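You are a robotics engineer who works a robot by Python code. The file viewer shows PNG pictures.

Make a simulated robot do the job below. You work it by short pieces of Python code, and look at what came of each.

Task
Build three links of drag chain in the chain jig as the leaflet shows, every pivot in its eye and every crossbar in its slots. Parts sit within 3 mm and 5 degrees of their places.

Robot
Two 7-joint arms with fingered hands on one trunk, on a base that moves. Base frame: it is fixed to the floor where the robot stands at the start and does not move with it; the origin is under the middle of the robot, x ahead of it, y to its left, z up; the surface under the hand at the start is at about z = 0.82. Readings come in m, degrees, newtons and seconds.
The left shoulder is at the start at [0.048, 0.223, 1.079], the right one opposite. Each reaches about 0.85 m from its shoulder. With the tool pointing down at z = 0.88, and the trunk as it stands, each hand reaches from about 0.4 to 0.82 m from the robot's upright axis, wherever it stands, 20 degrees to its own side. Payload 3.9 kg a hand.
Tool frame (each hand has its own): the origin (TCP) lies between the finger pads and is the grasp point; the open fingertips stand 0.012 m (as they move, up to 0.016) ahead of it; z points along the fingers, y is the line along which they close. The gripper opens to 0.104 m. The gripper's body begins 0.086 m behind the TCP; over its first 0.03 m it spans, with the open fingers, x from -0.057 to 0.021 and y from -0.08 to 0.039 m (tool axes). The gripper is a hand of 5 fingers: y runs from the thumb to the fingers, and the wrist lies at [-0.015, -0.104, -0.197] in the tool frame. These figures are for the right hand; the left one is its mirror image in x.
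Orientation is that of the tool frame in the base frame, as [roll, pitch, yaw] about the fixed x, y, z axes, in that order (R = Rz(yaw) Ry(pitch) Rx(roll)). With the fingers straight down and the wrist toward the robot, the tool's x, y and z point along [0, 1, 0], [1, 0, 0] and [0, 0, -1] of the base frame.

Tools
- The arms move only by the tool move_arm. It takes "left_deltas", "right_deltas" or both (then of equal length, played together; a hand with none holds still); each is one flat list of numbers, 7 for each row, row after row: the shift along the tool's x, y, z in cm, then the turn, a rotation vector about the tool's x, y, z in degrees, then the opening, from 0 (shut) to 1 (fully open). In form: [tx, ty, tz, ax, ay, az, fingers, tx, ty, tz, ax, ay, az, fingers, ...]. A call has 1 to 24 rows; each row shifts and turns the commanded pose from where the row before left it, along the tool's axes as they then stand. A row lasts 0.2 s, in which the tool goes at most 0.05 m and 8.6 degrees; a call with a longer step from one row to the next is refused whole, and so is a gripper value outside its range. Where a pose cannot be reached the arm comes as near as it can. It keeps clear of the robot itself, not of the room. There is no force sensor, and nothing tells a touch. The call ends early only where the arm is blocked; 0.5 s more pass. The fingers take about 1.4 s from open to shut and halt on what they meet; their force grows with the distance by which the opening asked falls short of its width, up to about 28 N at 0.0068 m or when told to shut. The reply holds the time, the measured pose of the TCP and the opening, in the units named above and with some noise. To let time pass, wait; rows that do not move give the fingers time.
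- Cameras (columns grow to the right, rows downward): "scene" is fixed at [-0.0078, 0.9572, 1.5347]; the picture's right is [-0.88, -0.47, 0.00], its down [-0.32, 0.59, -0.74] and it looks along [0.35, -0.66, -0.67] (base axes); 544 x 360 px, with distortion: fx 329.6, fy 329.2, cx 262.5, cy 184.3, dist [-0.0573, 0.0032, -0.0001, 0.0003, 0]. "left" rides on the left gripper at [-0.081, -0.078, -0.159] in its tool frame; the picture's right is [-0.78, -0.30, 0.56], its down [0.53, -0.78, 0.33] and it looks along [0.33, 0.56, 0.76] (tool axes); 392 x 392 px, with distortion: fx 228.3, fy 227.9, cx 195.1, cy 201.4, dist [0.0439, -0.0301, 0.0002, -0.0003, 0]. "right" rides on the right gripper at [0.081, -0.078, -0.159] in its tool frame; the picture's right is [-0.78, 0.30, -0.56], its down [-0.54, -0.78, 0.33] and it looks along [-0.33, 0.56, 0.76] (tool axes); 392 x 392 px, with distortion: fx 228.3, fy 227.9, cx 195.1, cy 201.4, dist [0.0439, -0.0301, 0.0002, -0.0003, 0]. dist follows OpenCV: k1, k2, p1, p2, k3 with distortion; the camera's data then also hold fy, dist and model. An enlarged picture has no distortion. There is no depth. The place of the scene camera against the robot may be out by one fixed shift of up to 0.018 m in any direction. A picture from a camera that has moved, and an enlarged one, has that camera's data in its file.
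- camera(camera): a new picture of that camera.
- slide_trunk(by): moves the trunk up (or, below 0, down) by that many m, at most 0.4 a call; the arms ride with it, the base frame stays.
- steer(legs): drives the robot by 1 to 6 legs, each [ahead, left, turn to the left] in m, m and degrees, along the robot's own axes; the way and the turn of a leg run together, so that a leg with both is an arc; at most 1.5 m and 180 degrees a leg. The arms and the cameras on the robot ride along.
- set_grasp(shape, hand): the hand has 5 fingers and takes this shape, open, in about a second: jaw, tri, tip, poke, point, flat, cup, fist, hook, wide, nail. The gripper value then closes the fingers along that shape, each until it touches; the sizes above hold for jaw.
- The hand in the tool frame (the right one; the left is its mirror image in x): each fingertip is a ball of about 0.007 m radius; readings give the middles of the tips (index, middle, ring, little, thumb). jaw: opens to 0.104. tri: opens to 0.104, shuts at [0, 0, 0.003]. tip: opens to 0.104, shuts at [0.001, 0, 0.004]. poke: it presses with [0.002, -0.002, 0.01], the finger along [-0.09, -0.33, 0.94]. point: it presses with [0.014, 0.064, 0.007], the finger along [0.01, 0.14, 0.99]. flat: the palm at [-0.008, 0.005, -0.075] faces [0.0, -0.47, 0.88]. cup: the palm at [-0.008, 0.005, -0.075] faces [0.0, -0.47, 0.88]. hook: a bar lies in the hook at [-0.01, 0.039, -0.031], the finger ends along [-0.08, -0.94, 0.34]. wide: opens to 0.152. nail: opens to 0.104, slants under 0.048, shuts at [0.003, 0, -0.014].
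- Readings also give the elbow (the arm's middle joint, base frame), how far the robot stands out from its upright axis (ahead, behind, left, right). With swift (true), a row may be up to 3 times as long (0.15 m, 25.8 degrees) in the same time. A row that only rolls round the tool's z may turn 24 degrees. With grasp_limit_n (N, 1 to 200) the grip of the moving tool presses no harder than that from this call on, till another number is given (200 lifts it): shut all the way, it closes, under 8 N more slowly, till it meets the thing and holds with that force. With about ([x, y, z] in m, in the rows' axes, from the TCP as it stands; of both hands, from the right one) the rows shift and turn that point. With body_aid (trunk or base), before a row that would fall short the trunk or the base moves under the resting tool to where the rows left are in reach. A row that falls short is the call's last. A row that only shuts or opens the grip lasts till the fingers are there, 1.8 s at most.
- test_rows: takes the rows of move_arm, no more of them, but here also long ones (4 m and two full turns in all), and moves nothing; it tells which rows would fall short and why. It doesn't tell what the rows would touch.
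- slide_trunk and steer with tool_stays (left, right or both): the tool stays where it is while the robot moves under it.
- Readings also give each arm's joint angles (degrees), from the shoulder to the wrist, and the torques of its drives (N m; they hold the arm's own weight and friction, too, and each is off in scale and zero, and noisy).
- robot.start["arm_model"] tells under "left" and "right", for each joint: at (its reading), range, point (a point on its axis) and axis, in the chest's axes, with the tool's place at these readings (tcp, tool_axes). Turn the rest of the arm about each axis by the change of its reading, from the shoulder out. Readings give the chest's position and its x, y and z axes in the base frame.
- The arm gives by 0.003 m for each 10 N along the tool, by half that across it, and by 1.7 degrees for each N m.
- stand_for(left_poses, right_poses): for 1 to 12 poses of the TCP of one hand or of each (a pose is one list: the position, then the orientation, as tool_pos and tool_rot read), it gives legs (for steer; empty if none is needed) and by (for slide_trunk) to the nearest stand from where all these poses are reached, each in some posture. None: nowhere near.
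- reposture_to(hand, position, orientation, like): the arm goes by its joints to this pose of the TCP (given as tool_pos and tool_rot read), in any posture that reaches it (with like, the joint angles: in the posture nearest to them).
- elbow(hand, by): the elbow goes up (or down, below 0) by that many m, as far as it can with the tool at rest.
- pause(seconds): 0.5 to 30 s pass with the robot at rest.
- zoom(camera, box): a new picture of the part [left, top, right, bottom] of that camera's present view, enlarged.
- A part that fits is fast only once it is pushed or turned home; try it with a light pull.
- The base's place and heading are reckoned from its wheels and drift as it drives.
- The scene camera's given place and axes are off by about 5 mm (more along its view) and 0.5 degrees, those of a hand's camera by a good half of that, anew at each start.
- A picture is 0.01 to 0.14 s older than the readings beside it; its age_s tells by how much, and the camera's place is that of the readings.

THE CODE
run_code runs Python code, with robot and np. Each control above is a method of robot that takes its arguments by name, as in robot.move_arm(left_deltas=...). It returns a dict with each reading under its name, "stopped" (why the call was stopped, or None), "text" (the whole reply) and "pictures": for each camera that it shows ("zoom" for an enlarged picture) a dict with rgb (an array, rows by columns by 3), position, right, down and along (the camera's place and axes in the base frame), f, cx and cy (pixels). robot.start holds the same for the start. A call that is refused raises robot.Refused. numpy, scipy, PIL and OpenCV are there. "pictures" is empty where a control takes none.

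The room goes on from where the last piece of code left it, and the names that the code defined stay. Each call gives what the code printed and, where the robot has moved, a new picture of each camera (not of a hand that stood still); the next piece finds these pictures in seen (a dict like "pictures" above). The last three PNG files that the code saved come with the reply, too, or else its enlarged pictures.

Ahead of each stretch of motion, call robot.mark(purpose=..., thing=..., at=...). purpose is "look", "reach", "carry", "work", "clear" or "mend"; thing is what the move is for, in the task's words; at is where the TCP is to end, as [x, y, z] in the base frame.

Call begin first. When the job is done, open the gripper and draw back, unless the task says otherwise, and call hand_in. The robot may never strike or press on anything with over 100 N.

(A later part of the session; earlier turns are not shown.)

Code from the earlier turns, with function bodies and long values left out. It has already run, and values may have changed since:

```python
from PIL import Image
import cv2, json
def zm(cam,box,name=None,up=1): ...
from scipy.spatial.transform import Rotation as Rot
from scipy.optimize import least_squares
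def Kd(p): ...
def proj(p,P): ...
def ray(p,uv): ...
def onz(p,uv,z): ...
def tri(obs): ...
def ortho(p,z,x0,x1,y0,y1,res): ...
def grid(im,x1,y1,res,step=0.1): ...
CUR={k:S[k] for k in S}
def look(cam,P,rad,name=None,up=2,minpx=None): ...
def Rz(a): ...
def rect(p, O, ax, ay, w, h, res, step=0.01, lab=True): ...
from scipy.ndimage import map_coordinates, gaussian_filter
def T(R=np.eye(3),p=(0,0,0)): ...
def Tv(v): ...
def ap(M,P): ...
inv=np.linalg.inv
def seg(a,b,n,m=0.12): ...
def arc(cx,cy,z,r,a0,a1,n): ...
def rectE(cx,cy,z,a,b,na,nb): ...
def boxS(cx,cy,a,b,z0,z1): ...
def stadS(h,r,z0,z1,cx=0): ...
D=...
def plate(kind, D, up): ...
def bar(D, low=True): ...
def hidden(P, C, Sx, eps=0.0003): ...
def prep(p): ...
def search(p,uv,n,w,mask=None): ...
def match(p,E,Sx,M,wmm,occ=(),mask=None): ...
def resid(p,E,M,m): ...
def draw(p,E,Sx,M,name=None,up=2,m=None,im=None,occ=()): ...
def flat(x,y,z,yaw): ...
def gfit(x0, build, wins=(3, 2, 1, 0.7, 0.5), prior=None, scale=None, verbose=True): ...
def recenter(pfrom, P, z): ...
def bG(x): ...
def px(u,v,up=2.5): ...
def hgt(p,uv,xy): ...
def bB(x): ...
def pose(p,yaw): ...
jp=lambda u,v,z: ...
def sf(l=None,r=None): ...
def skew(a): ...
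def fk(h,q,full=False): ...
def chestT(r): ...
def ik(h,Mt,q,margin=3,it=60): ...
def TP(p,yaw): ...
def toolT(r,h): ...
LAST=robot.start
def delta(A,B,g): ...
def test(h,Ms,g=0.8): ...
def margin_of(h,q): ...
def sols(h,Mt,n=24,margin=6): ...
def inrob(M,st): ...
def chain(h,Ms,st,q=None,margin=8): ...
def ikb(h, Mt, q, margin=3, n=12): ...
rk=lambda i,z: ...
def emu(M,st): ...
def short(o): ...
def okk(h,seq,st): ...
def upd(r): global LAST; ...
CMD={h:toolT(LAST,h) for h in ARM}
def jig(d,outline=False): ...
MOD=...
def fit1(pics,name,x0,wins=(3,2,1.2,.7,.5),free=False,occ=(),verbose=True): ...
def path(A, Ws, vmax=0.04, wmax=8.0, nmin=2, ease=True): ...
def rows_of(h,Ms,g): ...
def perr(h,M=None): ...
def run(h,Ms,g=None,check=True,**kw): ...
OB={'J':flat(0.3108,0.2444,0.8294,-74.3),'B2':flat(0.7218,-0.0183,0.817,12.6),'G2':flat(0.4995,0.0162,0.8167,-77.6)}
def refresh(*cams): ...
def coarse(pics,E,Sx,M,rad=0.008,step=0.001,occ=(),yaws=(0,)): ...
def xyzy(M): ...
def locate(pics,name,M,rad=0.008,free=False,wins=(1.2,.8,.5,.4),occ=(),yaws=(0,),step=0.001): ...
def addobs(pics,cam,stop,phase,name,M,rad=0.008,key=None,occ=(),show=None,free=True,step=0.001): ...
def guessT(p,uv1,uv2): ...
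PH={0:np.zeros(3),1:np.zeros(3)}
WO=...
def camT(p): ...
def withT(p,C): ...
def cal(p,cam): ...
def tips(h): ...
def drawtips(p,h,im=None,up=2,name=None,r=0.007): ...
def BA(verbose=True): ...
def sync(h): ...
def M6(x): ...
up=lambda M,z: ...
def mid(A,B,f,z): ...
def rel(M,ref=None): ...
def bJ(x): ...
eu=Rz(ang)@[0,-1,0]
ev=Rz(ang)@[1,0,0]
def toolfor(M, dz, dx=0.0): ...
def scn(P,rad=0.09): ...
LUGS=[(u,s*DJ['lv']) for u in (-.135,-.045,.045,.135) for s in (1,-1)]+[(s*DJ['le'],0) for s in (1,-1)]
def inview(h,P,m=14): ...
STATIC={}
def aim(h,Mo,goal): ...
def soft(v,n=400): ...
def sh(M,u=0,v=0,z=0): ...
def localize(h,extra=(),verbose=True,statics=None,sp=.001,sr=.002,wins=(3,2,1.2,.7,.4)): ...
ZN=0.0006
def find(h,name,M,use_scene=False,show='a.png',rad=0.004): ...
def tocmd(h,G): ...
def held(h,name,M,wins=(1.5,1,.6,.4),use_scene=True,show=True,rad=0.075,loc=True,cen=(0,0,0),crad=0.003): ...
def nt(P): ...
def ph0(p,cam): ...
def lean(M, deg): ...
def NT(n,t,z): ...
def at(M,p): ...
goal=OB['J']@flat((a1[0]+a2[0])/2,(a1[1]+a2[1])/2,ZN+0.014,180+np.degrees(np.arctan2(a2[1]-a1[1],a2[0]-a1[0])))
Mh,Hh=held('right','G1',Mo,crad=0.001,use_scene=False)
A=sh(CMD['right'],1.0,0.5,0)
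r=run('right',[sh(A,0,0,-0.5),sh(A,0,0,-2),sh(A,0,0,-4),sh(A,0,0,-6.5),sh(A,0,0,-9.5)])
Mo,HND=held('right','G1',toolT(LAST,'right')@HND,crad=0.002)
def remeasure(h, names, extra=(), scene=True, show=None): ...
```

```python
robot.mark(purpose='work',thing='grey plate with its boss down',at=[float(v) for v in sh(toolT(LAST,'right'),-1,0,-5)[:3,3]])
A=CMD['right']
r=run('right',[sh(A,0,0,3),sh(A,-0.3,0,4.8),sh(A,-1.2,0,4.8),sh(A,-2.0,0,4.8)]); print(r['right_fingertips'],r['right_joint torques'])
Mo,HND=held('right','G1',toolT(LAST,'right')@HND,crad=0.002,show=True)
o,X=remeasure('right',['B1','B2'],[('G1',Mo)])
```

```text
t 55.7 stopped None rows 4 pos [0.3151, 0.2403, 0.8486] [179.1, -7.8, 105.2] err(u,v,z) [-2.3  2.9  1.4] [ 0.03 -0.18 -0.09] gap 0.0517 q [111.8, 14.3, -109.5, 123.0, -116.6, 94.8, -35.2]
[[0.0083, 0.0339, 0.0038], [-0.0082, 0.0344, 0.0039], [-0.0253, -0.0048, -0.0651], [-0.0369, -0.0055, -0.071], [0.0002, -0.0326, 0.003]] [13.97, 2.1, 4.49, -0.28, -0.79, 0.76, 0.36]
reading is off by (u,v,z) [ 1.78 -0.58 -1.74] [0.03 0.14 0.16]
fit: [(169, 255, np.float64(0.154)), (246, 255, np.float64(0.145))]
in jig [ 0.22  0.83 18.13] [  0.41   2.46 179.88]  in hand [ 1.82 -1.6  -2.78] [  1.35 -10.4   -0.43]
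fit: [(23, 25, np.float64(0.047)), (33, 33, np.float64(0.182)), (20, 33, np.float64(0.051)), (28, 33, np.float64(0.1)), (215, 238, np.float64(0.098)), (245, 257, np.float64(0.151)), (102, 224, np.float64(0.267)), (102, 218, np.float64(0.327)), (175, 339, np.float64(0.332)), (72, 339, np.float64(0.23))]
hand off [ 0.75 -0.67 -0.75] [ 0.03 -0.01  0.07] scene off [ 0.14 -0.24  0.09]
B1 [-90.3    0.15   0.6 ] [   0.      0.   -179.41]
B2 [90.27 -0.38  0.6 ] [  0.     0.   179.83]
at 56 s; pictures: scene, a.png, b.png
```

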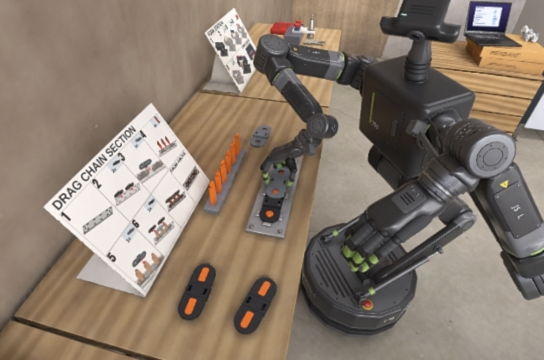

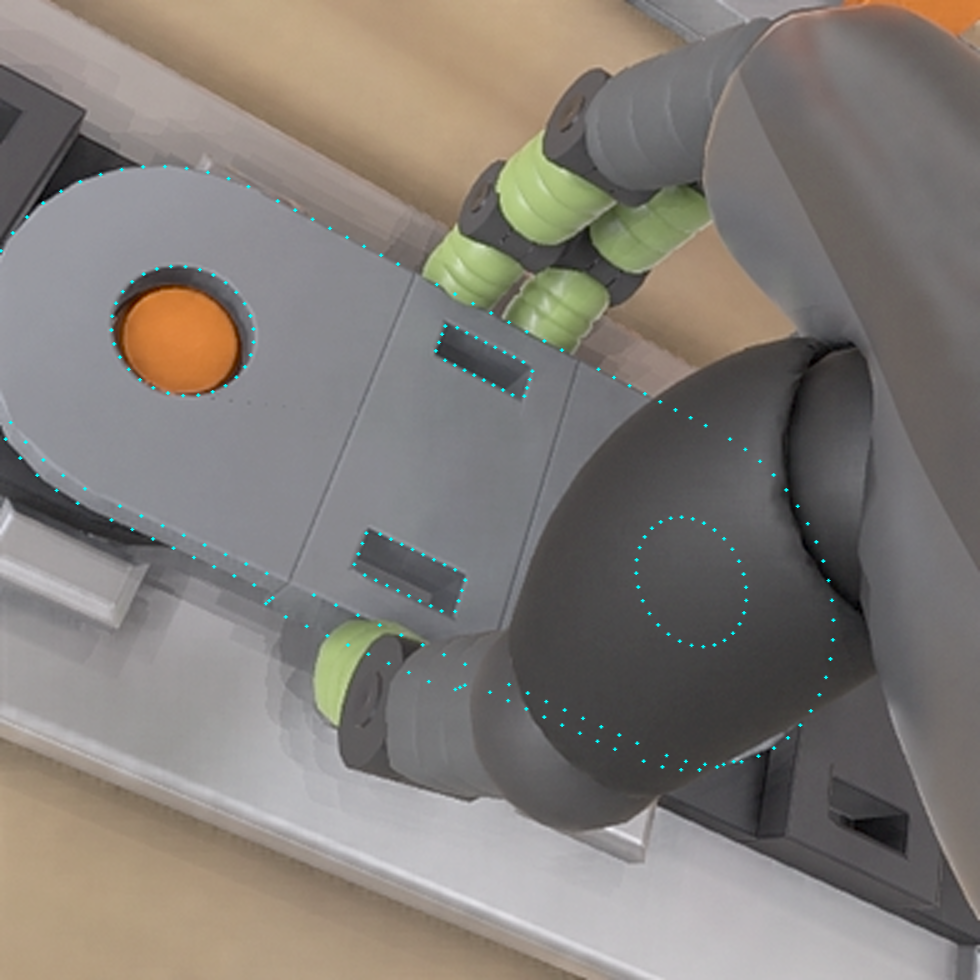

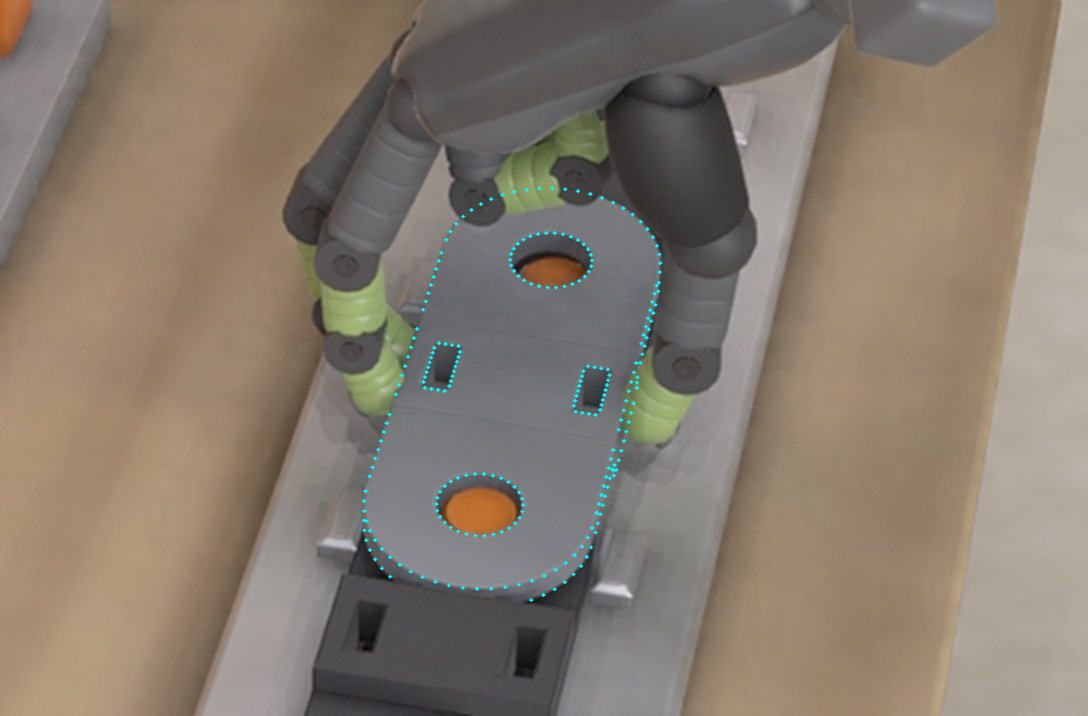

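```python
STATIC['B1']=('B1',o['B1']); STATIC['B2']=('B2',o['B2'])
def turn(M,P,axis,deg):
    return T(p=P)@T(Rot.from_rotvec(np.radians(deg)*np.asarray(axis)).as_matrix())@T(p=-np.asarray(P))@M
A=CMD['right']; Pc=Mo[:3,3]
# right end down: turn about +v
Ms=[turn(sh(A,0,-0.9,-0.8),Pc,ev,0.8),turn(sh(A,0,-1.2,-2.5),Pc,ev,1.6),turn(sh(A,0,-1.2,-4.5),Pc,ev,2.0),turn(sh(A,0,-1.2,-6.0),Pc,ev,2.0)]
print(ap(turn(np.eye(4),Pc,ev,2),Pc+eu*0.045)-Pc)
r=run('right',Ms); print(r['right_fingertips'],r['right_joint torques'])
Mo,HND=held('right','G1',sh(turn(Mo,Pc,ev,1.5),0,-0.6,-2),crad=0.002,show=True)
```

```text
[ 0.0123 -0.0433 -0.0016]
t 56.7 stopped None rows 4 pos [0.3123, 0.2397, 0.8454] [178.8, -9.7, 105.3] err(u,v,z) [-2.2  1.2  4.3] [ 0.34 -0.28 -0.04] gap 0.0517 q [111.0, 14.6, -110.1, 124.1, -119.0, 94.3, -33.1]
[[0.0083, 0.0339, 0.0038], [-0.0082, 0.0344, 0.0039], [-0.0253, -0.0048, -0.0651], [-0.0369, -0.0055, -0.071], [0.0002, -0.0326, 0.003]] [11.74, 1.84, 3.65, 0.26, -0.41, 0.25, 0.31]
reading is off by (u,v,z) [ 1.34  1.55 -0.36] [ 0.05 -0.07  0.15]
fit: [(164, 255, np.float64(0.108)), (245, 254, np.float64(0.152))]
in jig [-1.29 -0.29 15.12] [  0.45   0.53 179.47]  in hand [ 2.57 -2.01 -1.42] [  1.69 -10.16   0.04]
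at 57 s; pictures: scene, right, a.png, b.png
```

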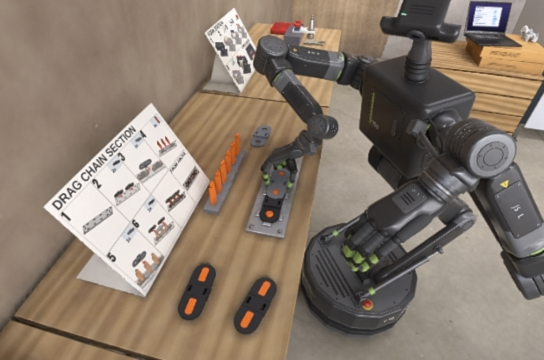

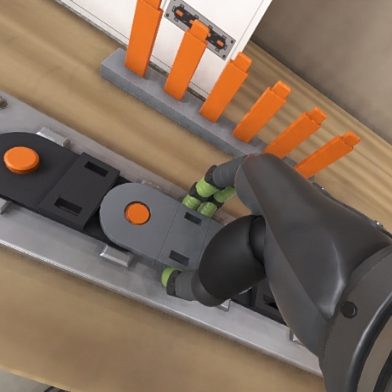

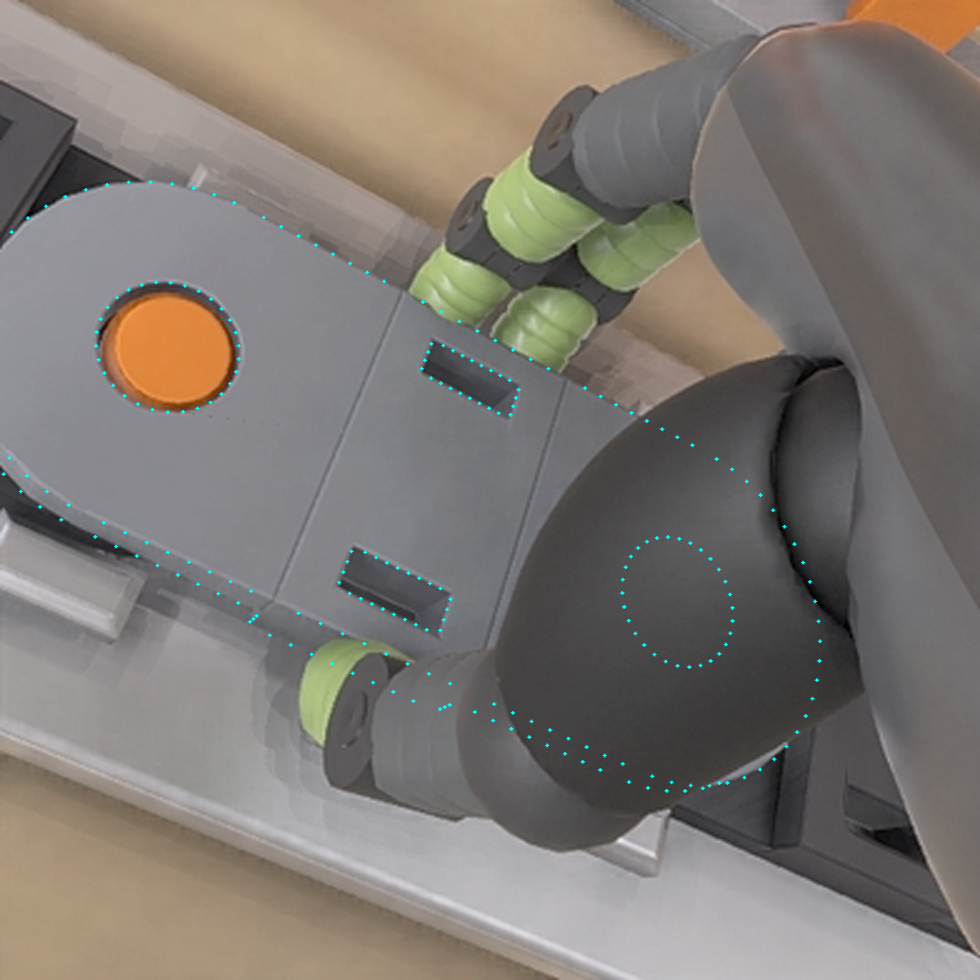

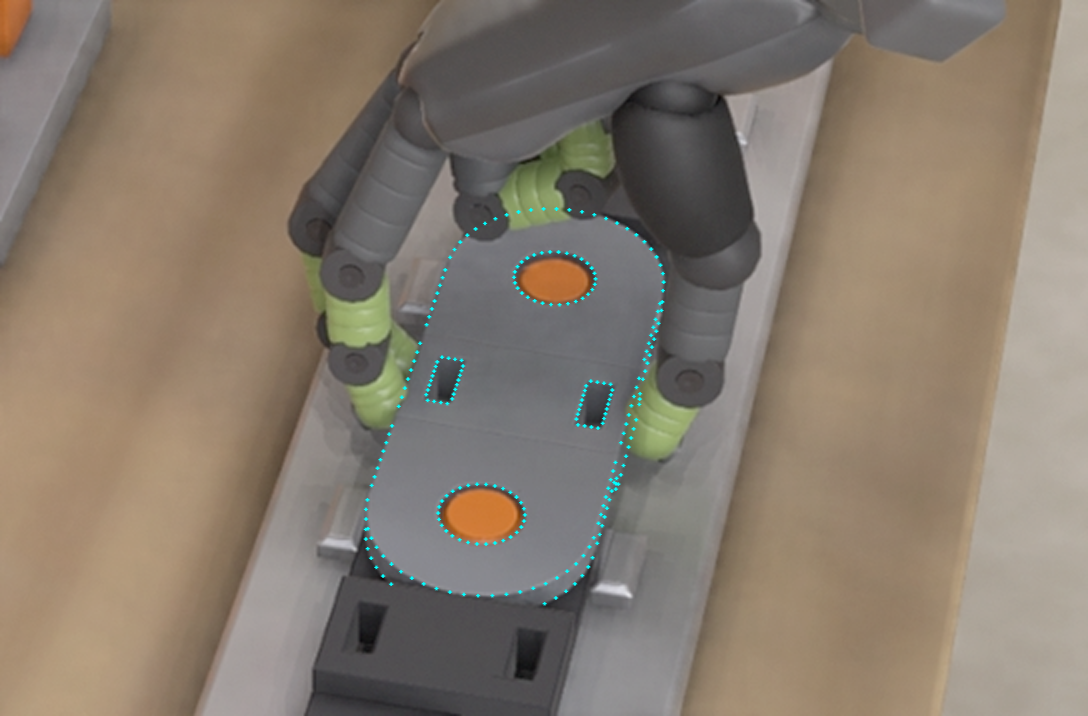

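```python
A=sh(CMD['right'],0,0,2.5)
Up=TP(toolT(LAST,'right')[:3,3]+[0,0,0.11],WO['J'][2]+180)
robot.mark(purpose='clear',thing='grey plate with its boss down',at=[float(v) for v in Up[:3,3]])
Ms=[A,A,sh(A,0,0,8)]+path(sh(A,0,0,8),[mid(A,Up,0.05,A[2,3]+0.03),Up],vmax=0.035)
r=run('right',Ms,[0,0.66]+[0.66]*(len(Ms)-2))
STATIC['G1']=('G1',OB['J']@flat(-0.0008,-0.0002,ZN+0.014,179.5))
o,X=remeasure('right',['B1','B2','G1'],show='a.png')
ps=scn(OB['J'][:3,3],0.14); Image.fromarray(ps['rgb']).resize((1088,716),Image.LANCZOS).save('b.png')
```

```text
t 60.4 stopped None rows 8 pos [0.3131, 0.24, 0.9546] [-179.7, 0.0, 105.6] err(u,v,z) [-0.1  0.9 -0.8] [-0.3   0.   -0.27] gap 0.0688 q [125.1, 13.6, -101.7, 115.8, -95.9, 98.4, -50.2]
fit: [(25, 25, np.float64(0.085)), (17, 17, np.float64(0.051)), (32, 33, np.float64(0.153)), (14, 15, np.float64(0.059)), (28, 33, np.float64(0.075)), (32, 33, np.float64(0.116)), (16, 20, np.float64(0.035)), (217, 240, np.float64(0.172)), (246, 257, np.float64(0.132)), (109, 232, np.float64(0.157)), (225, 230, np.float64(0.132)), (215, 257, np.float64(0.082)), (253, 254, np.float64(0.124)), (169, 339, np.float64(0.406)), (144, 339, np.float64(0.351))]
hand off [ 0.86 -0.15 -0.27] [-0.05  0.01  0.05] scene off [ 0.03 -0.28  0.23]
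B1 [-90.72  -0.4    0.6 ] [  0.     0.   179.94]
B2 [89.41 -0.5   0.6 ] [   0.      0.   -179.97]
G1 [-1.36 -0.77 14.6 ] [  0.     0.   179.79]
at 60 s; pictures: scene, right, b.png
```

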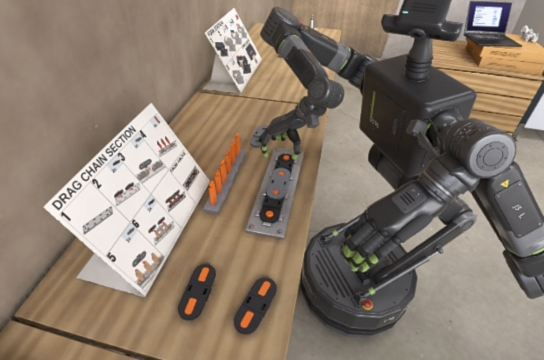

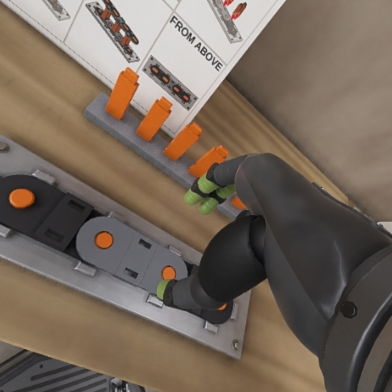

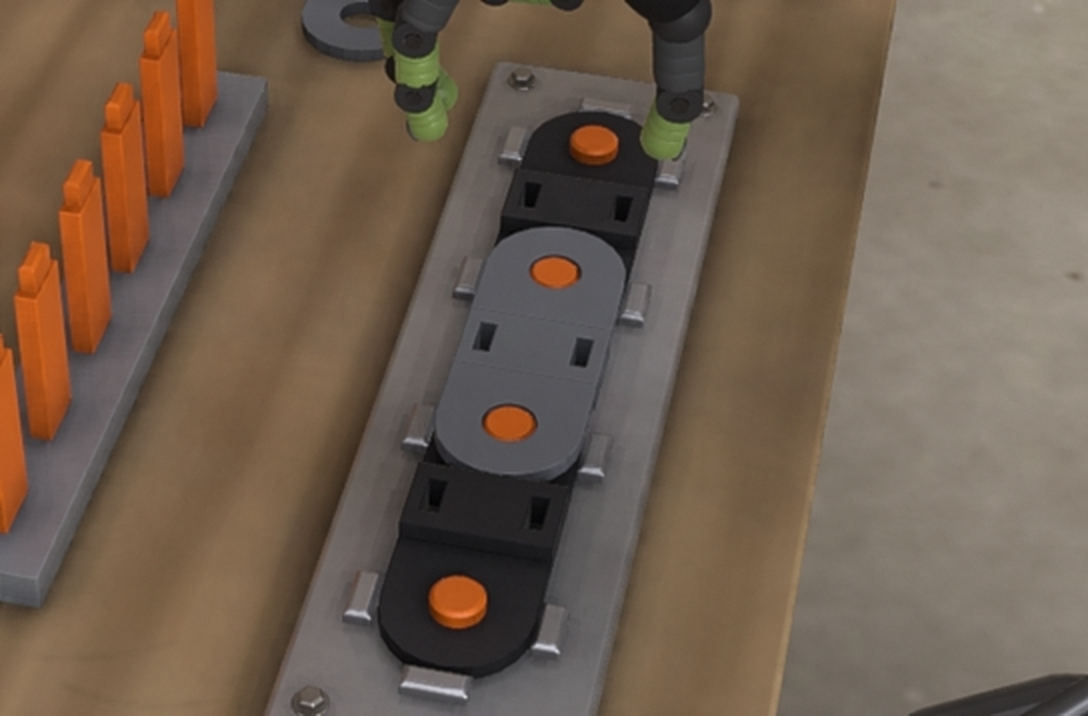

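```python
for k in o: STATIC[k]=(STATIC[k][0],o[k])
D.update(bw=.012,bt=.0045,bh=.070,th=.0088,tt=.003,tw=.008)
b6=flat(*PH[0][:2],0,PH[0][2])@np.array([0.5125,0.1655,0.832,1])
RB=[flat(*(b6[:3]-eu*0.050*i),WO['J'][2]+180) for i in range(6)]
pr=cal(zm('right',[85,60,235,190]),'right'); pr=withT(pr,X@camT(pr))
ps=cal(zm('scene',[180,130,275,215]),'scene')
c=[tri([(pr,px(a,b,2)),(ps,px(c_,d,2))]) for a,b,c_,d in []]
Image.fromarray(pr['rgb']).resize((784,784),Image.LANCZOS).save('c.png')
im=None; im2=None
for M in RB:
    im=draw(pr,*bar(D,False),M,im=im); im2=draw(ps,*bar(D,False),M,im=im2)
Image.fromarray(im).save('a.png'); Image.fromarray(im2).save('b.png')
```

```text
at 60 s; pictures: c.png, a.png, b.png
```

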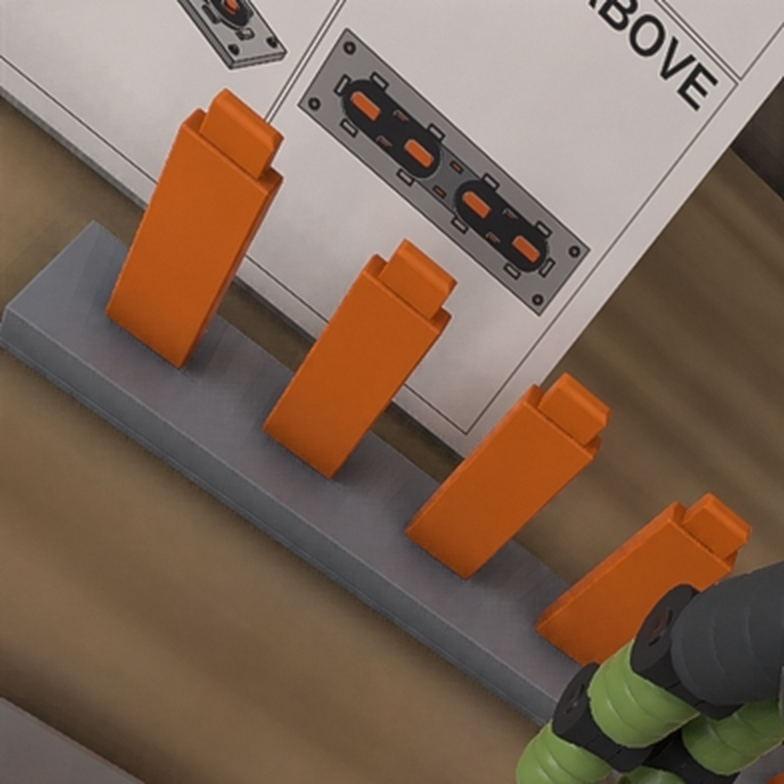

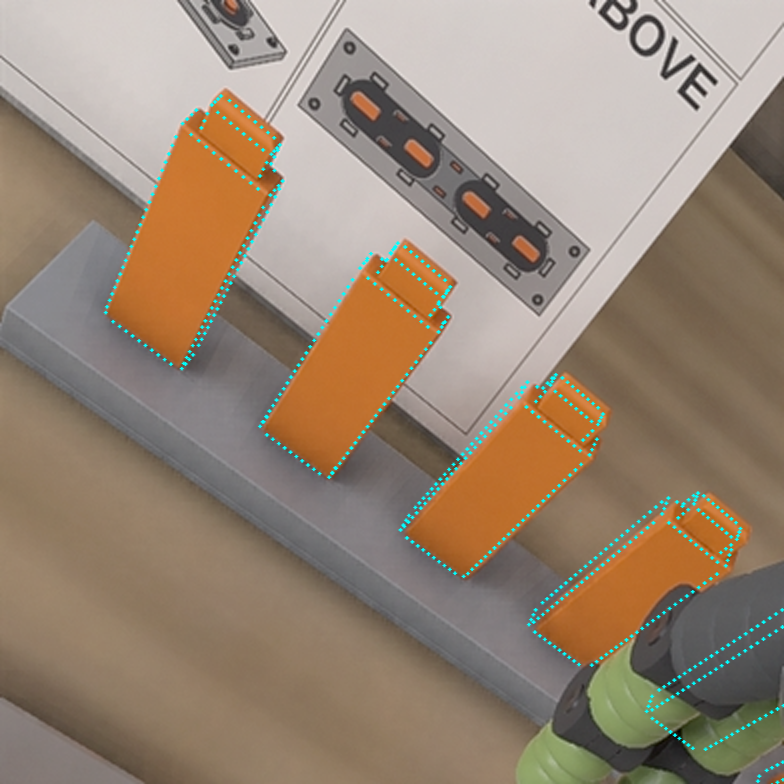

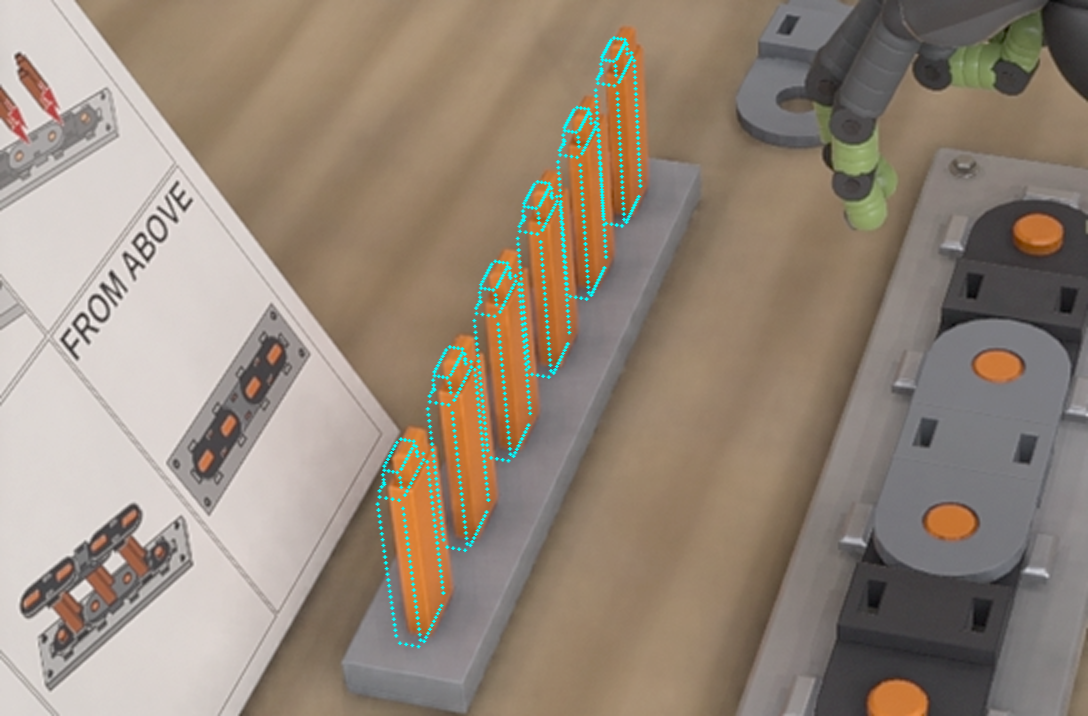

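```python
DB=dict(bw=.012,bt=.0045,bh=.070,c=.0006,tw=.008,tt=.003,th=.010,tc=.0012)
def barV(d):
    bw,bt,bh,c,tw,tt,th,tc=[d[k] for k in ('bw','bt','bh','c','tw','tt','th','tc')]
    body=[];t1=[];t0=[]
    for s in (1,-1):
        for q in (1,-1):
            for z,k in ((0,1),(bh,-1)):
                body+=[[s*bw,q*(bt-c),z+k*c],[s*(bw-c),q*bt,z+k*c],[s*(bw-c),q*(bt-c),z]]
            t1+=[[s*tw,q*tt,bh],[s*tw,q*tt,bh+th-tc],[s*(tw-tc),q*(tt-tc),bh+th]]
            t0+=[[s*tw,q*tt,0],[s*tw,q*tt,-th+tc],[s*(tw-tc),q*(tt-tc),-th]]
    return np.array(body+t1+t0),[np.arange(24),24+np.arange(12),36+np.arange(12)]
def barS(d): return [boxS(0,0,d['bw'],d['bt'],0,d['bh']),boxS(0,0,d['tw'],d['tt'],-d['th'],d['bh']+d['th'])]
def siltopo(p,M,d,low=True,ds=0.0012):
    V,parts=barV(d); uv=proj(p,ap(M,V)).astype(np.float32)
    if not low: parts=parts[:2]
    hulls=[ix[cv2.convexHull(uv[ix],returnPoints=False).ravel()] for ix in parts]; top=[]
    for a,hl in enumerate(hulls):
        for i,j in zip(hl,np.roll(hl,-1)):
            L=np.linalg.norm(V[i]-V[j])
            if L<0.002: continue
            n=int(L/ds)
            for t in (np.arange(n)+.5)/n:
                if min(t,1-t)*L<0.0005: continue
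                q=proj(p,ap(M,V[i]*(1-t)+V[j]*t))
                if all(cv2.pointPolygonTest(uv[h2],(float(q[0]),float(q[1])),True)<-2 for b,h2 in enumerate(hulls) if b!=a): top.append((i,j,t))
    return np.array(top)
def silE(top,d):
    V,_=barV(d); i=top[:,0].astype(int); j=top[:,1].astype(int); t=top[:,2:]
    tn=V[j]-V[i]; return np.c_[V[i]*(1-t)+V[j]*t,tn/np.linalg.norm(tn,axis=1,keepdims=True)]
c0=ap(inv(OB['J']),RB[0][:3,3]); print(c0)
def rackM(x,i): return OB['J']@flat(x[0],x[1],x[2],x[3])@flat(-0.05*i,0,0,180)
x0=[c0[0]+0.003,c0[1]-0.003,0.0012,0.0]
prs=[]
for i in (5,4,3):
    p=cal(look('right',ap(rackM(x0,i),[0,0,.04]),0.05),'right'); prs.append((i,withT(p,X@camT(p))))
pss=[(i,ps) for i in range(6)]
keys=['bw','bt','bh','th','c']
x=np.r_[x0,[DB[k] for k in keys]]
for it,w in enumerate([(3,2),(1.5,1),(.7,.5,.3)]):
    d=dict(DB); d.update(zip(keys,x[4:]))
    tops=[siltopo(p,rackM(x,i),d,False) for i,p in prs+pss]
    def bR(x):
        d=dict(DB); d.update(zip(keys,x[4:]))
        return [(p,silE(tp,d),[],rackM(x,i),[(rackM(x,k),barS(d)) for k in range(6) if k!=i]) for (i,p),tp in zip(prs+pss,tops)]
    x=gfit(x,bR,wins=w,prior=lambda x:soft([(x[8]-.0006)/.0002,(x[4]-.012)/.0001],20),scale=[.001,.001,.001,.5]+[.001]*5)
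print(x[:4],dict(zip(keys,np.round(x[4:]*1000,2)))); xrack=x[:4].copy()
B=bR(x); draw(*B[0][:4],'a.png',2.5); im=None
for b in B[3:]: im=draw(*b[:4],im=im,occ=b[4])
Image.fromarray(im).save('b.png')
```

```text
[0.124  0.174  0.0003]
fit: [(175, 175, np.float64(0.069)), (176, 176, np.float64(0.064)), (175, 175, np.float64(0.042)), (163, 166, np.float64(0.225)), (164, 165, np.float64(0.291)), (164, 165, np.float64(0.241)), (163, 166, np.float64(0.182)), (165, 166, np.float64(0.102)), (163, 166, np.float64(0.14))]
fit: [(169, 170, np.float64(0.066)), (173, 173, np.float64(0.06)), (169, 170, np.float64(0.039)), (158, 161, np.float64(0.203)), (157, 161, np.float64(0.27)), (158, 161, np.float64(0.228)), (156, 161, np.float64(0.169)), (156, 161, np.float64(0.091)), (158, 162, np.float64(0.145))]
fit: [(166, 169, np.float64(0.063)), (171, 171, np.float64(0.06)), (167, 169, np.float64(0.039)), (158, 161, np.float64(0.195)), (157, 161, np.float64(0.278)), (158, 161, np.float64(0.216)), (157, 161, np.float64(0.169)), (157, 160, np.float64(0.101)), (159, 162, np.float64(0.143))]
[0.1249 0.1703 0.0045 0.0666] {'bw': np.float64(11.91), 'bt': np.float64(4.38), 'bh': np.float64(69.79), 'th': np.float64(8.05), 'c': np.float64(0.62)}
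at 60 s; pictures: a.png, b.png
```

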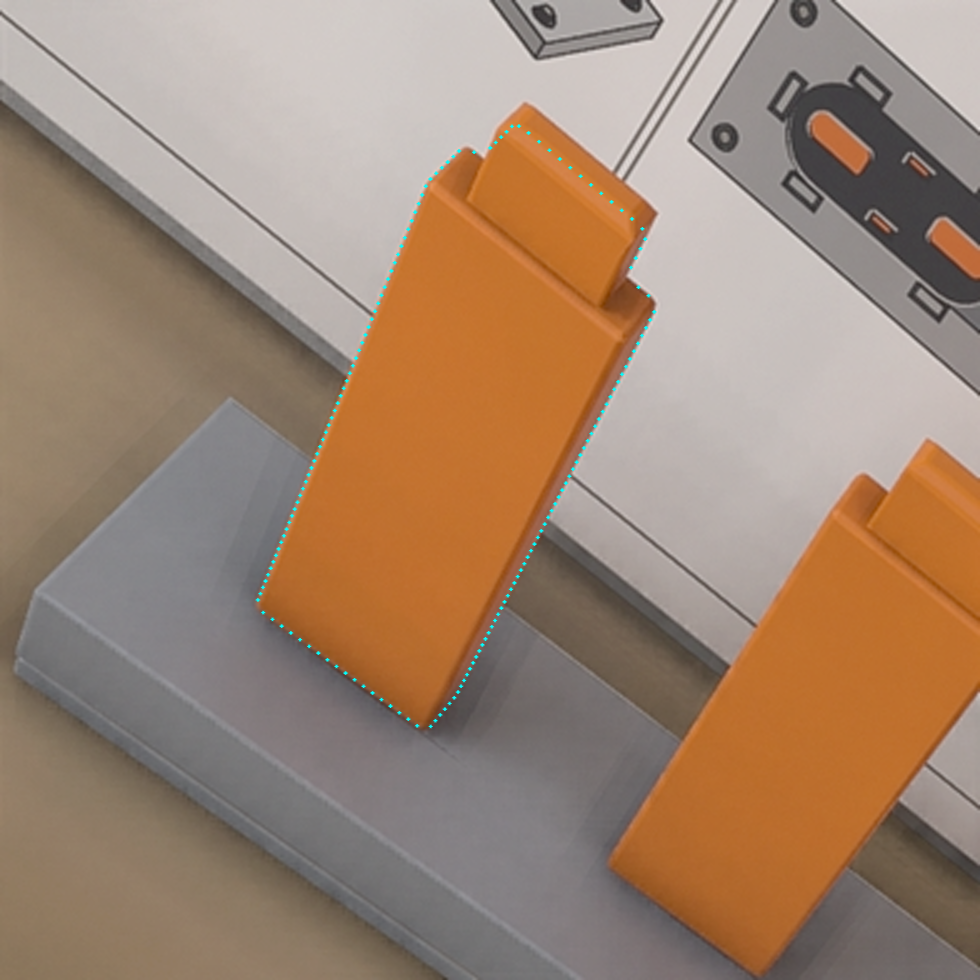

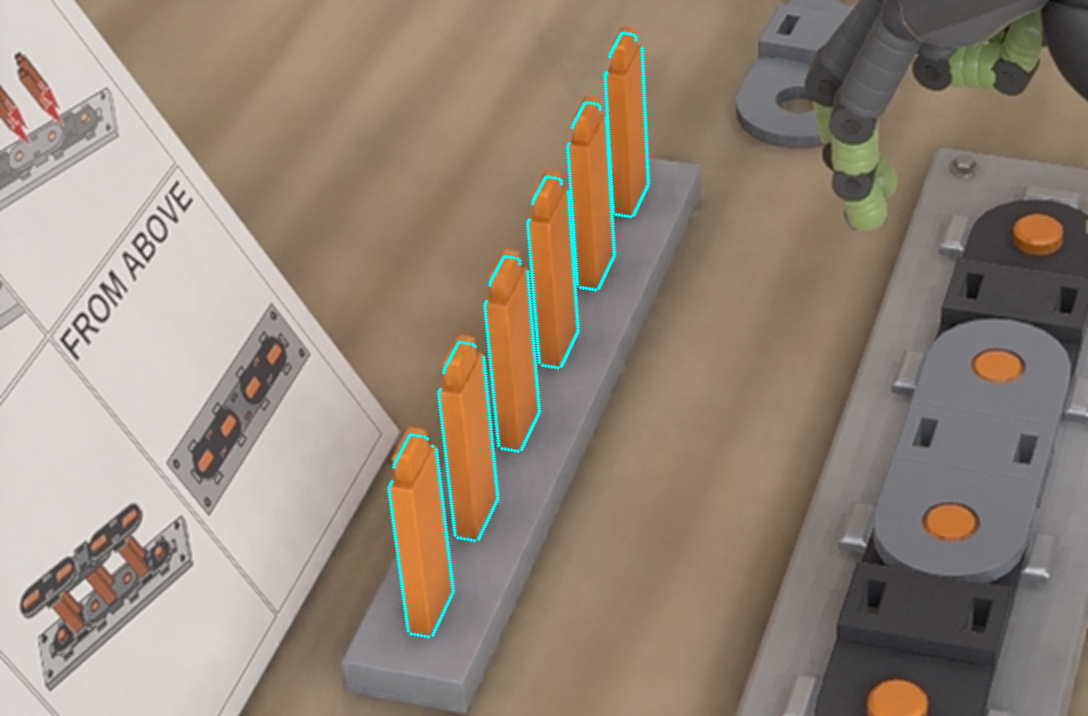

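```python
keys=['bw','bt','bh','th','c','tc','tw','tt']
x=np.r_[xrack,.012,.0045,.070,.0115,.0006,.0012,.008,.003]
for it,w in enumerate([(1,.7),(.7,.5,.3)]):
    d=dict(DB); d.update(zip(keys,x[4:]))
    tops=[siltopo(p,rackM(x,i),d,False) for i,p in prs+pss]
    x=gfit(x,bR,wins=w,prior=lambda x:soft([(x[8]-.0006)/.0002,(x[4]-.012)/.0001,(x[9]-.0012)/.0003,(x[11]-.003)/.0001],20),scale=[.001,.001,.001,.5]+[.001]*8)
print(x[:4],dict(zip(keys,np.round(x[4:]*1000,2)))); xrack=x[:4].copy(); DB.update(zip(keys,map(float,x[4:])))
B=bR(x); draw(*B[0][:4],'a.png',2.5)
YAW=WO['J'][2]+180
def JP(u,v,z): return ap(OB['J'],[u,v,0])*[1,1,0]+[0,0,z]
cur=flat(0.0052,-0.0493,0,47.3)
def emu2(M,st): return cur@inv(flat(st[0],st[1],0,st[2]))@M
def ok2(h,seq,st):
    t=test(h,[emu2(M,st) for M in seq])['text']; return '#' if t.startswith('every') else '.'
def sq(p,yaw,zs,dv=0,du=0): return [TP(np.r_[(p+ev*dv+eu*du)[:2],z],yaw) for z in zs]
R0,R5=rackM(xrack,0)[:3,3],rackM(xrack,5)[:3,3]
seqs=[('right',sq(JP(.09,-.02,0),YAW,[.96,.91],-0.025)),('right',sq(JP(-.09,-.02,0),YAW,[.96,.91],-0.02,-0.02)),('right',sq(R0,YAW,[.95,.9])),('right',sq(R5,YAW,[.95,.9],0.015,-0.02)),
('right',sq(OB['G2'][:3,3],102.5,[.93,.83],-0.02)),('left',sq(OB['T1'][:3,3],105.8,[.93,.83],0.02)),('left',sq(OB['T2'][:3,3],92,[.93,.83],-0.02)),('left',sq(JP(.09,0,0),YAW,[.97,.93],-0.02,0.02)),('left',sq(JP(-.09,0,0),YAW,[.97,.93],-0.025))]
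for n0 in (-0.005,-0.06,-0.11):
  for hd in (25,35,47):
    s='n %.3f hd %d: '%(n0,hd)
    for t in (-0.05,0.0,0.05,0.10):
        P=-eu*t+ev*n0; st=(P[0],P[1],hd)
        s+=''.join(ok2(h,q,st) for h,q in seqs)+'  '
    print(s)
```

```text
fit: [(176, 177, np.float64(0.053)), (178, 178, np.float64(0.054)), (177, 177, np.float64(0.039)), (168, 168, np.float64(0.13)), (168, 168, np.float64(0.215)), (167, 167, np.float64(0.168)), (168, 168, np.float64(0.14)), (168, 168, np.float64(0.091)), (169, 169, np.float64(0.148))]
fit: [(173, 174, np.float64(0.054)), (175, 175, np.float64(0.054)), (174, 174, np.float64(0.04)), (165, 165, np.float64(0.136)), (164, 164, np.float64(0.207)), (164, 164, np.float64(0.175)), (164, 164, np.float64(0.141)), (165, 165, np.float64(0.092)), (167, 167, np.float64(0.16))]
[0.1249 0.1702 0.0045 0.0463] {'bw': np.float64(11.91), 'bt': np.float64(4.35), 'bh': np.float64(69.8), 'th': np.float64(11.0), 'c': np.float64(0.59), 'tc': np.float64(1.2), 'tw': np.float64(7.96), 'tt': np.float64(2.99)}
n -0.005 hd 25: #.#.###.#  ###.###.#  #######.#  .######.#  
n -0.005 hd 35: ###.###.#  #######.#  .######.#  .######..  
n -0.005 hd 47: ####.##.#  .###.##..  .###.##..  .###.##..  
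n -0.060 hd 25: #.#.###.#  ###.###.#  #######.#  #######.#  
n -0.060 hd 35: ###.###.#  #######.#  #######.#  .######..  
n -0.060 hd 47: #####.#.#  #######..  .######..  .######..  
n -0.110 hd 25: #.#.###.#  ###.###.#  ###.###.#  #######.#  
n -0.110 hd 35: ###.#.#.#  ###.###.#  #######.#  #######..  
n -0.110 hd 47: ###.#.#.#  #####.#.#  #####.#..  .######..
at 60 s; pictures: scene, a.png
```

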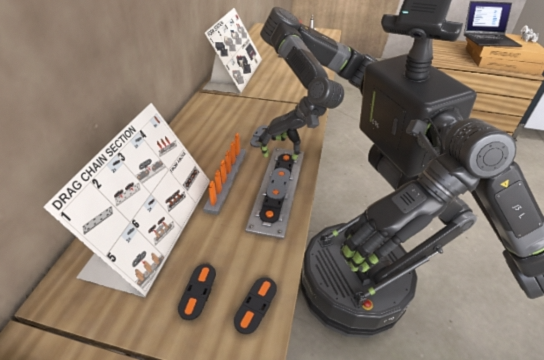

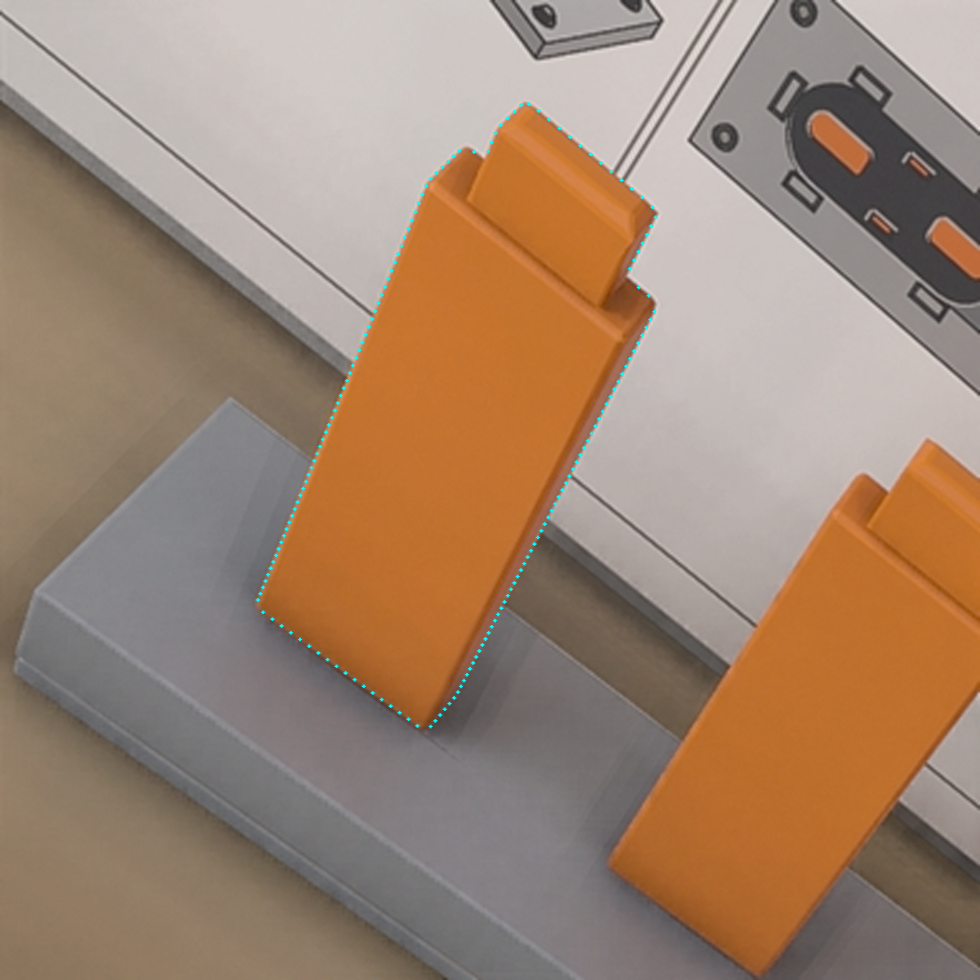

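```python
DB.update(th=.011)
def orange(p):
    if 'o' not in p:
        g=p['rgb'].astype(np.float32); p['o']=gaussian_filter(g[...,0]-1.15*g[...,1]-0.15*g[...,2],0.8)
    return p['o']
def bmatch(p,E,M,wmm,occ):
    O=orange(p); H,W=O.shape
    P=ap(M,E[:,:3]); uv=proj(p,P); t=proj(p,P+E[:,3:]@M[:3,:3].T*1e-4)-uv; t/=np.linalg.norm(t,axis=1,keepdims=True)+1e-12
    n=np.c_[t[:,1],-t[:,0]]
    ax=proj(p,ap(M,np.c_[0*E[:,0],0*E[:,0],np.clip(E[:,2],0.002,0.068)]))
    V,parts=barV(DB); hull=[cv2.convexHull(proj(p,ap(M,V[ix])).astype(np.float32)) for ix in parts]
    ins=lambda q:max(cv2.pointPolygonTest(h_,(float(q[0]),float(q[1])),True) for h_ in hull)
    sg=np.array([1 if ins(a+1.5*b)<ins(a-1.5*b) else -1 for a,b in zip(uv,n)]); n=n*sg[:,None]
    pxm=p['f']/np.mean((P-p['position'])@p['along'])/1000; w=max(2.5,round(wmm*pxm))
    s=np.arange(-w-3,w+3.01,0.5); X=uv[:,0,None]+n[:,0,None]*s; Y=uv[:,1,None]+n[:,1,None]*s
    v=sum(map_coordinates(O,[Y+o*n[:,0,None],X-o*n[:,1,None]],order=1,mode='nearest') for o in (-1,0,1))/3
    G=v[:,5:-7]-v[:,7:-5]; inn=v[:,1:-11]; out=v[:,11:-1]; s=s[6:-6]
    pk=np.zeros_like(G,bool); pk[:,1:-1]=(G[:,1:-1]>=G[:,2:])&(G[:,1:-1]>G[:,:-2])
    sc=np.where(pk&(inn>25)&(out<18)&(G>5),np.minimum(G,20)*np.exp(-0.5*(s/(0.8*w))**2),0)
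    i=np.clip(sc.argmax(1),1,len(s)-2); k=np.arange(len(i)); a,b,c=G[k,i-1],G[k,i],G[k,i+1]
    off=s[i]+0.5*np.clip(0.5*(a-c)/np.where(abs(a-2*b+c)<1e-6,-1,a-2*b+c),-1,1)
    ok=(sc[k,i]>0)&(X.min(1)>1)&(X.max(1)<W-2)&(Y.min(1)>1)&(Y.max(1)<H-2)
    for Mo,So in occ: ok&=~hidden(ap(inv(Mo),P),ap(inv(Mo),p['position']),So)
    return dict(i=np.where(ok)[0],q=(uv+n*off[:,None])[ok],n=n[ok],w=np.ones(ok.sum()),pxm=pxm)
def fitbar(pics,M,occ=(),low=True,wins=(4,3,2,1.2,.7,.4),sig=(.003,.003,.003,.06,.06,.06),show=None):
    M0=M; x=np.zeros(6); Cn=T(p=[0,0,.035]); sig=np.array(sig)
    pose_=lambda x:M0@Cn@Tv(x)@inv(Cn)
    for w in wins:
        M=pose_(x); Es=[silE(siltopo(p,M,DB,low),DB) for p in pics]; ms=[bmatch(p,E,M,w,occ) for p,E in zip(pics,Es)]
        f=lambda x:np.concatenate([resid(p,E,pose_(x),m) for p,E,m in zip(pics,Es,ms)]+[soft(x/sig,20)])
        s=least_squares(f,x,loss='soft_l1' if w>1.5 else 'cauchy',f_scale=0.6,x_scale=sig,max_nfev=30); x=s.x
    M=pose_(x)
    print('bar fit',[(len(m['i']),len(E),round(float(np.median(abs(resid(p,E,M,m))))/m['pxm'],3) if len(m['i']) else None) for p,E,m in zip(pics,Es,ms)])
    if show:
        for p,E,m,nm in zip(pics,Es,ms,show):
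            u=2.5 if p['rgb'].shape[1]<400 else 2
            im=draw(p,E[m['i']],[],M,up=u); Image.fromarray(im).save(nm+'.png')
    return M
RB=[rackM(xrack,i) for i in range(6)]; INRACK=set(range(6))
GZ=0.0645   # TCP above the bar's lower shoulder
def toolbar(M): return TP(M[:3,3]+[0,0,GZ],np.degrees(np.arctan2(M[1,0],M[0,0])))
G=toolbar(RB[0])
robot.mark(purpose='reach',thing='crossbar 1',at=[float(v) for v in G[:3,3]])
A=CMD['right']
Ms=path(A,[mid(A,G,0.6,0.957),mid(A,G,0.95,0.945),up(G,0.033)],vmax=0.04); Ms+=[up(G,0.030)]
r=run('right',Ms,np.linspace(0.66,0.32,len(Ms))); print(r['right_fingertips'])
def seebar(h,M,show='a',scene=False,X=np.eye(4),occ=(),low=False,**kw):
    refresh(h); p=cal(look(h,ap(M,[0,0,.04]),0.035),h); p=withT(p,X@camT(p)); pics=[p]
    if scene: refresh('scene'); pics.append(scn(ap(M,[0,0,.035]),0.06))
    return fitbar(pics,M,occ,low,show=show,**kw)
Mb=seebar('right',RB[0],sig=(.003,.003,.001,.01,.01,.02)); print(rel(Mb,RB[0]@flat(0,0,0,180)),(inv(toolT(LAST,'right'))@Mb)[:3,3])
```

```text
t 62.7 stopped None rows 9 pos [0.5126, 0.1666, 0.9309] [-179.7, -0.1, 105.5] err(u,v,z) [-0.1  2.6  0.2] [-0.3   0.1  -0.42] gap 0.0348 q [123.0, 46.6, -111.5, 117.6, -112.1, 86.7, -77.6]
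[[0.0087, 0.0239, 0.004], [-0.0091, 0.0246, 0.0039], [-0.0251, -0.0062, -0.0566], [-0.0366, -0.0078, -0.0624], [0.0002, -0.0248, 0.0038]]
bar fit [(152, 167, np.float64(0.02))]
(array([ 0.61, -2.48,  0.71]), array([  0.02,   0.09, 179.6 ])) [-0.0009 -0.0046  0.094 ]
at 63 s; pictures: scene, right, a.png
```

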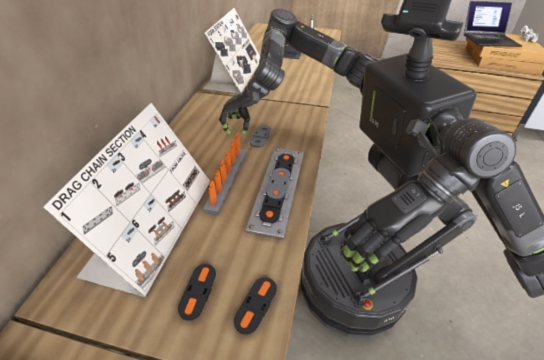

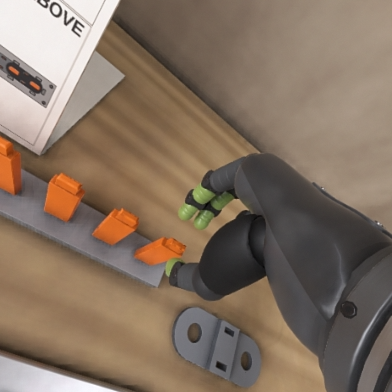

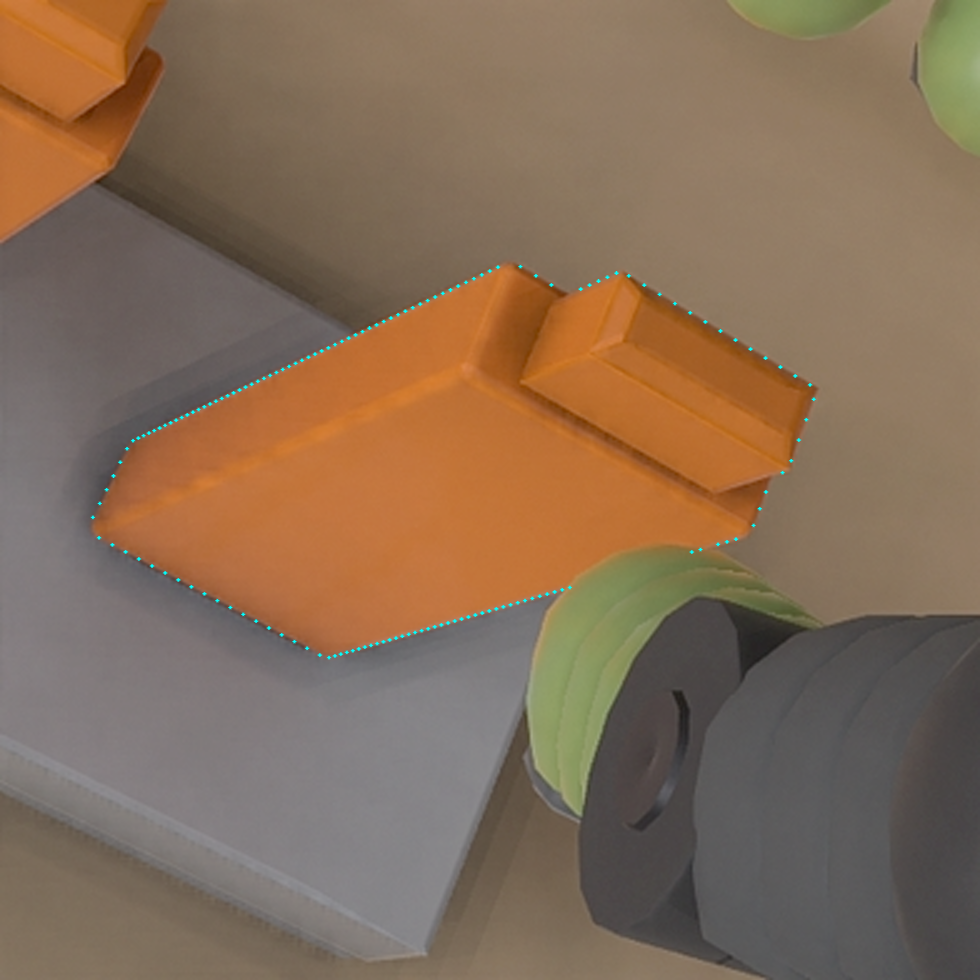

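```python
G=sh(toolbar(Mb),0,0.3,0); Gc=tocmd('right',G); Gc=sh(Gc,0,0,-0.8)
r=run('right',[up(Gc,0.02),up(Gc,0.009),up(Gc,0.002),Gc],[0.3,0.27,0.24,0.22]); print(r['right_fingertips'])
Mb=seebar('right',Mb,sig=(.003,.003,.001,.01,.01,.02)); print((inv(toolT(LAST,'right'))@Mb)[:3,3])
p=scn(Mb[:3,3]+[0,0,.06],0.06); Image.fromarray(p['rgb']).resize((1088,716),Image.LANCZOS).save('b.png')
```

```text
t 64.1 stopped None rows 4 pos [0.5068, 0.1668, 0.9013] [179.9, 0.2, 105.7] err(u,v,z) [-2.6  1.9  0.9] [-0.2  -0.1  -0.24] gap 0.0256 q [119.7, 45.9, -113.1, 119.3, -116.2, 85.9, -73.8]
[[0.0081, 0.0192, 0.0029], [-0.0094, 0.0198, 0.0028], [-0.0251, -0.0062, -0.0566], [-0.0358, -0.0082, -0.0632], [-0.0002, -0.0149, 0.0017]]
bar fit [(143, 169, np.float64(0.028))]
[-0.0016  0.0006  0.0633]
at 64 s; pictures: scene, right, a.png, b.png
```

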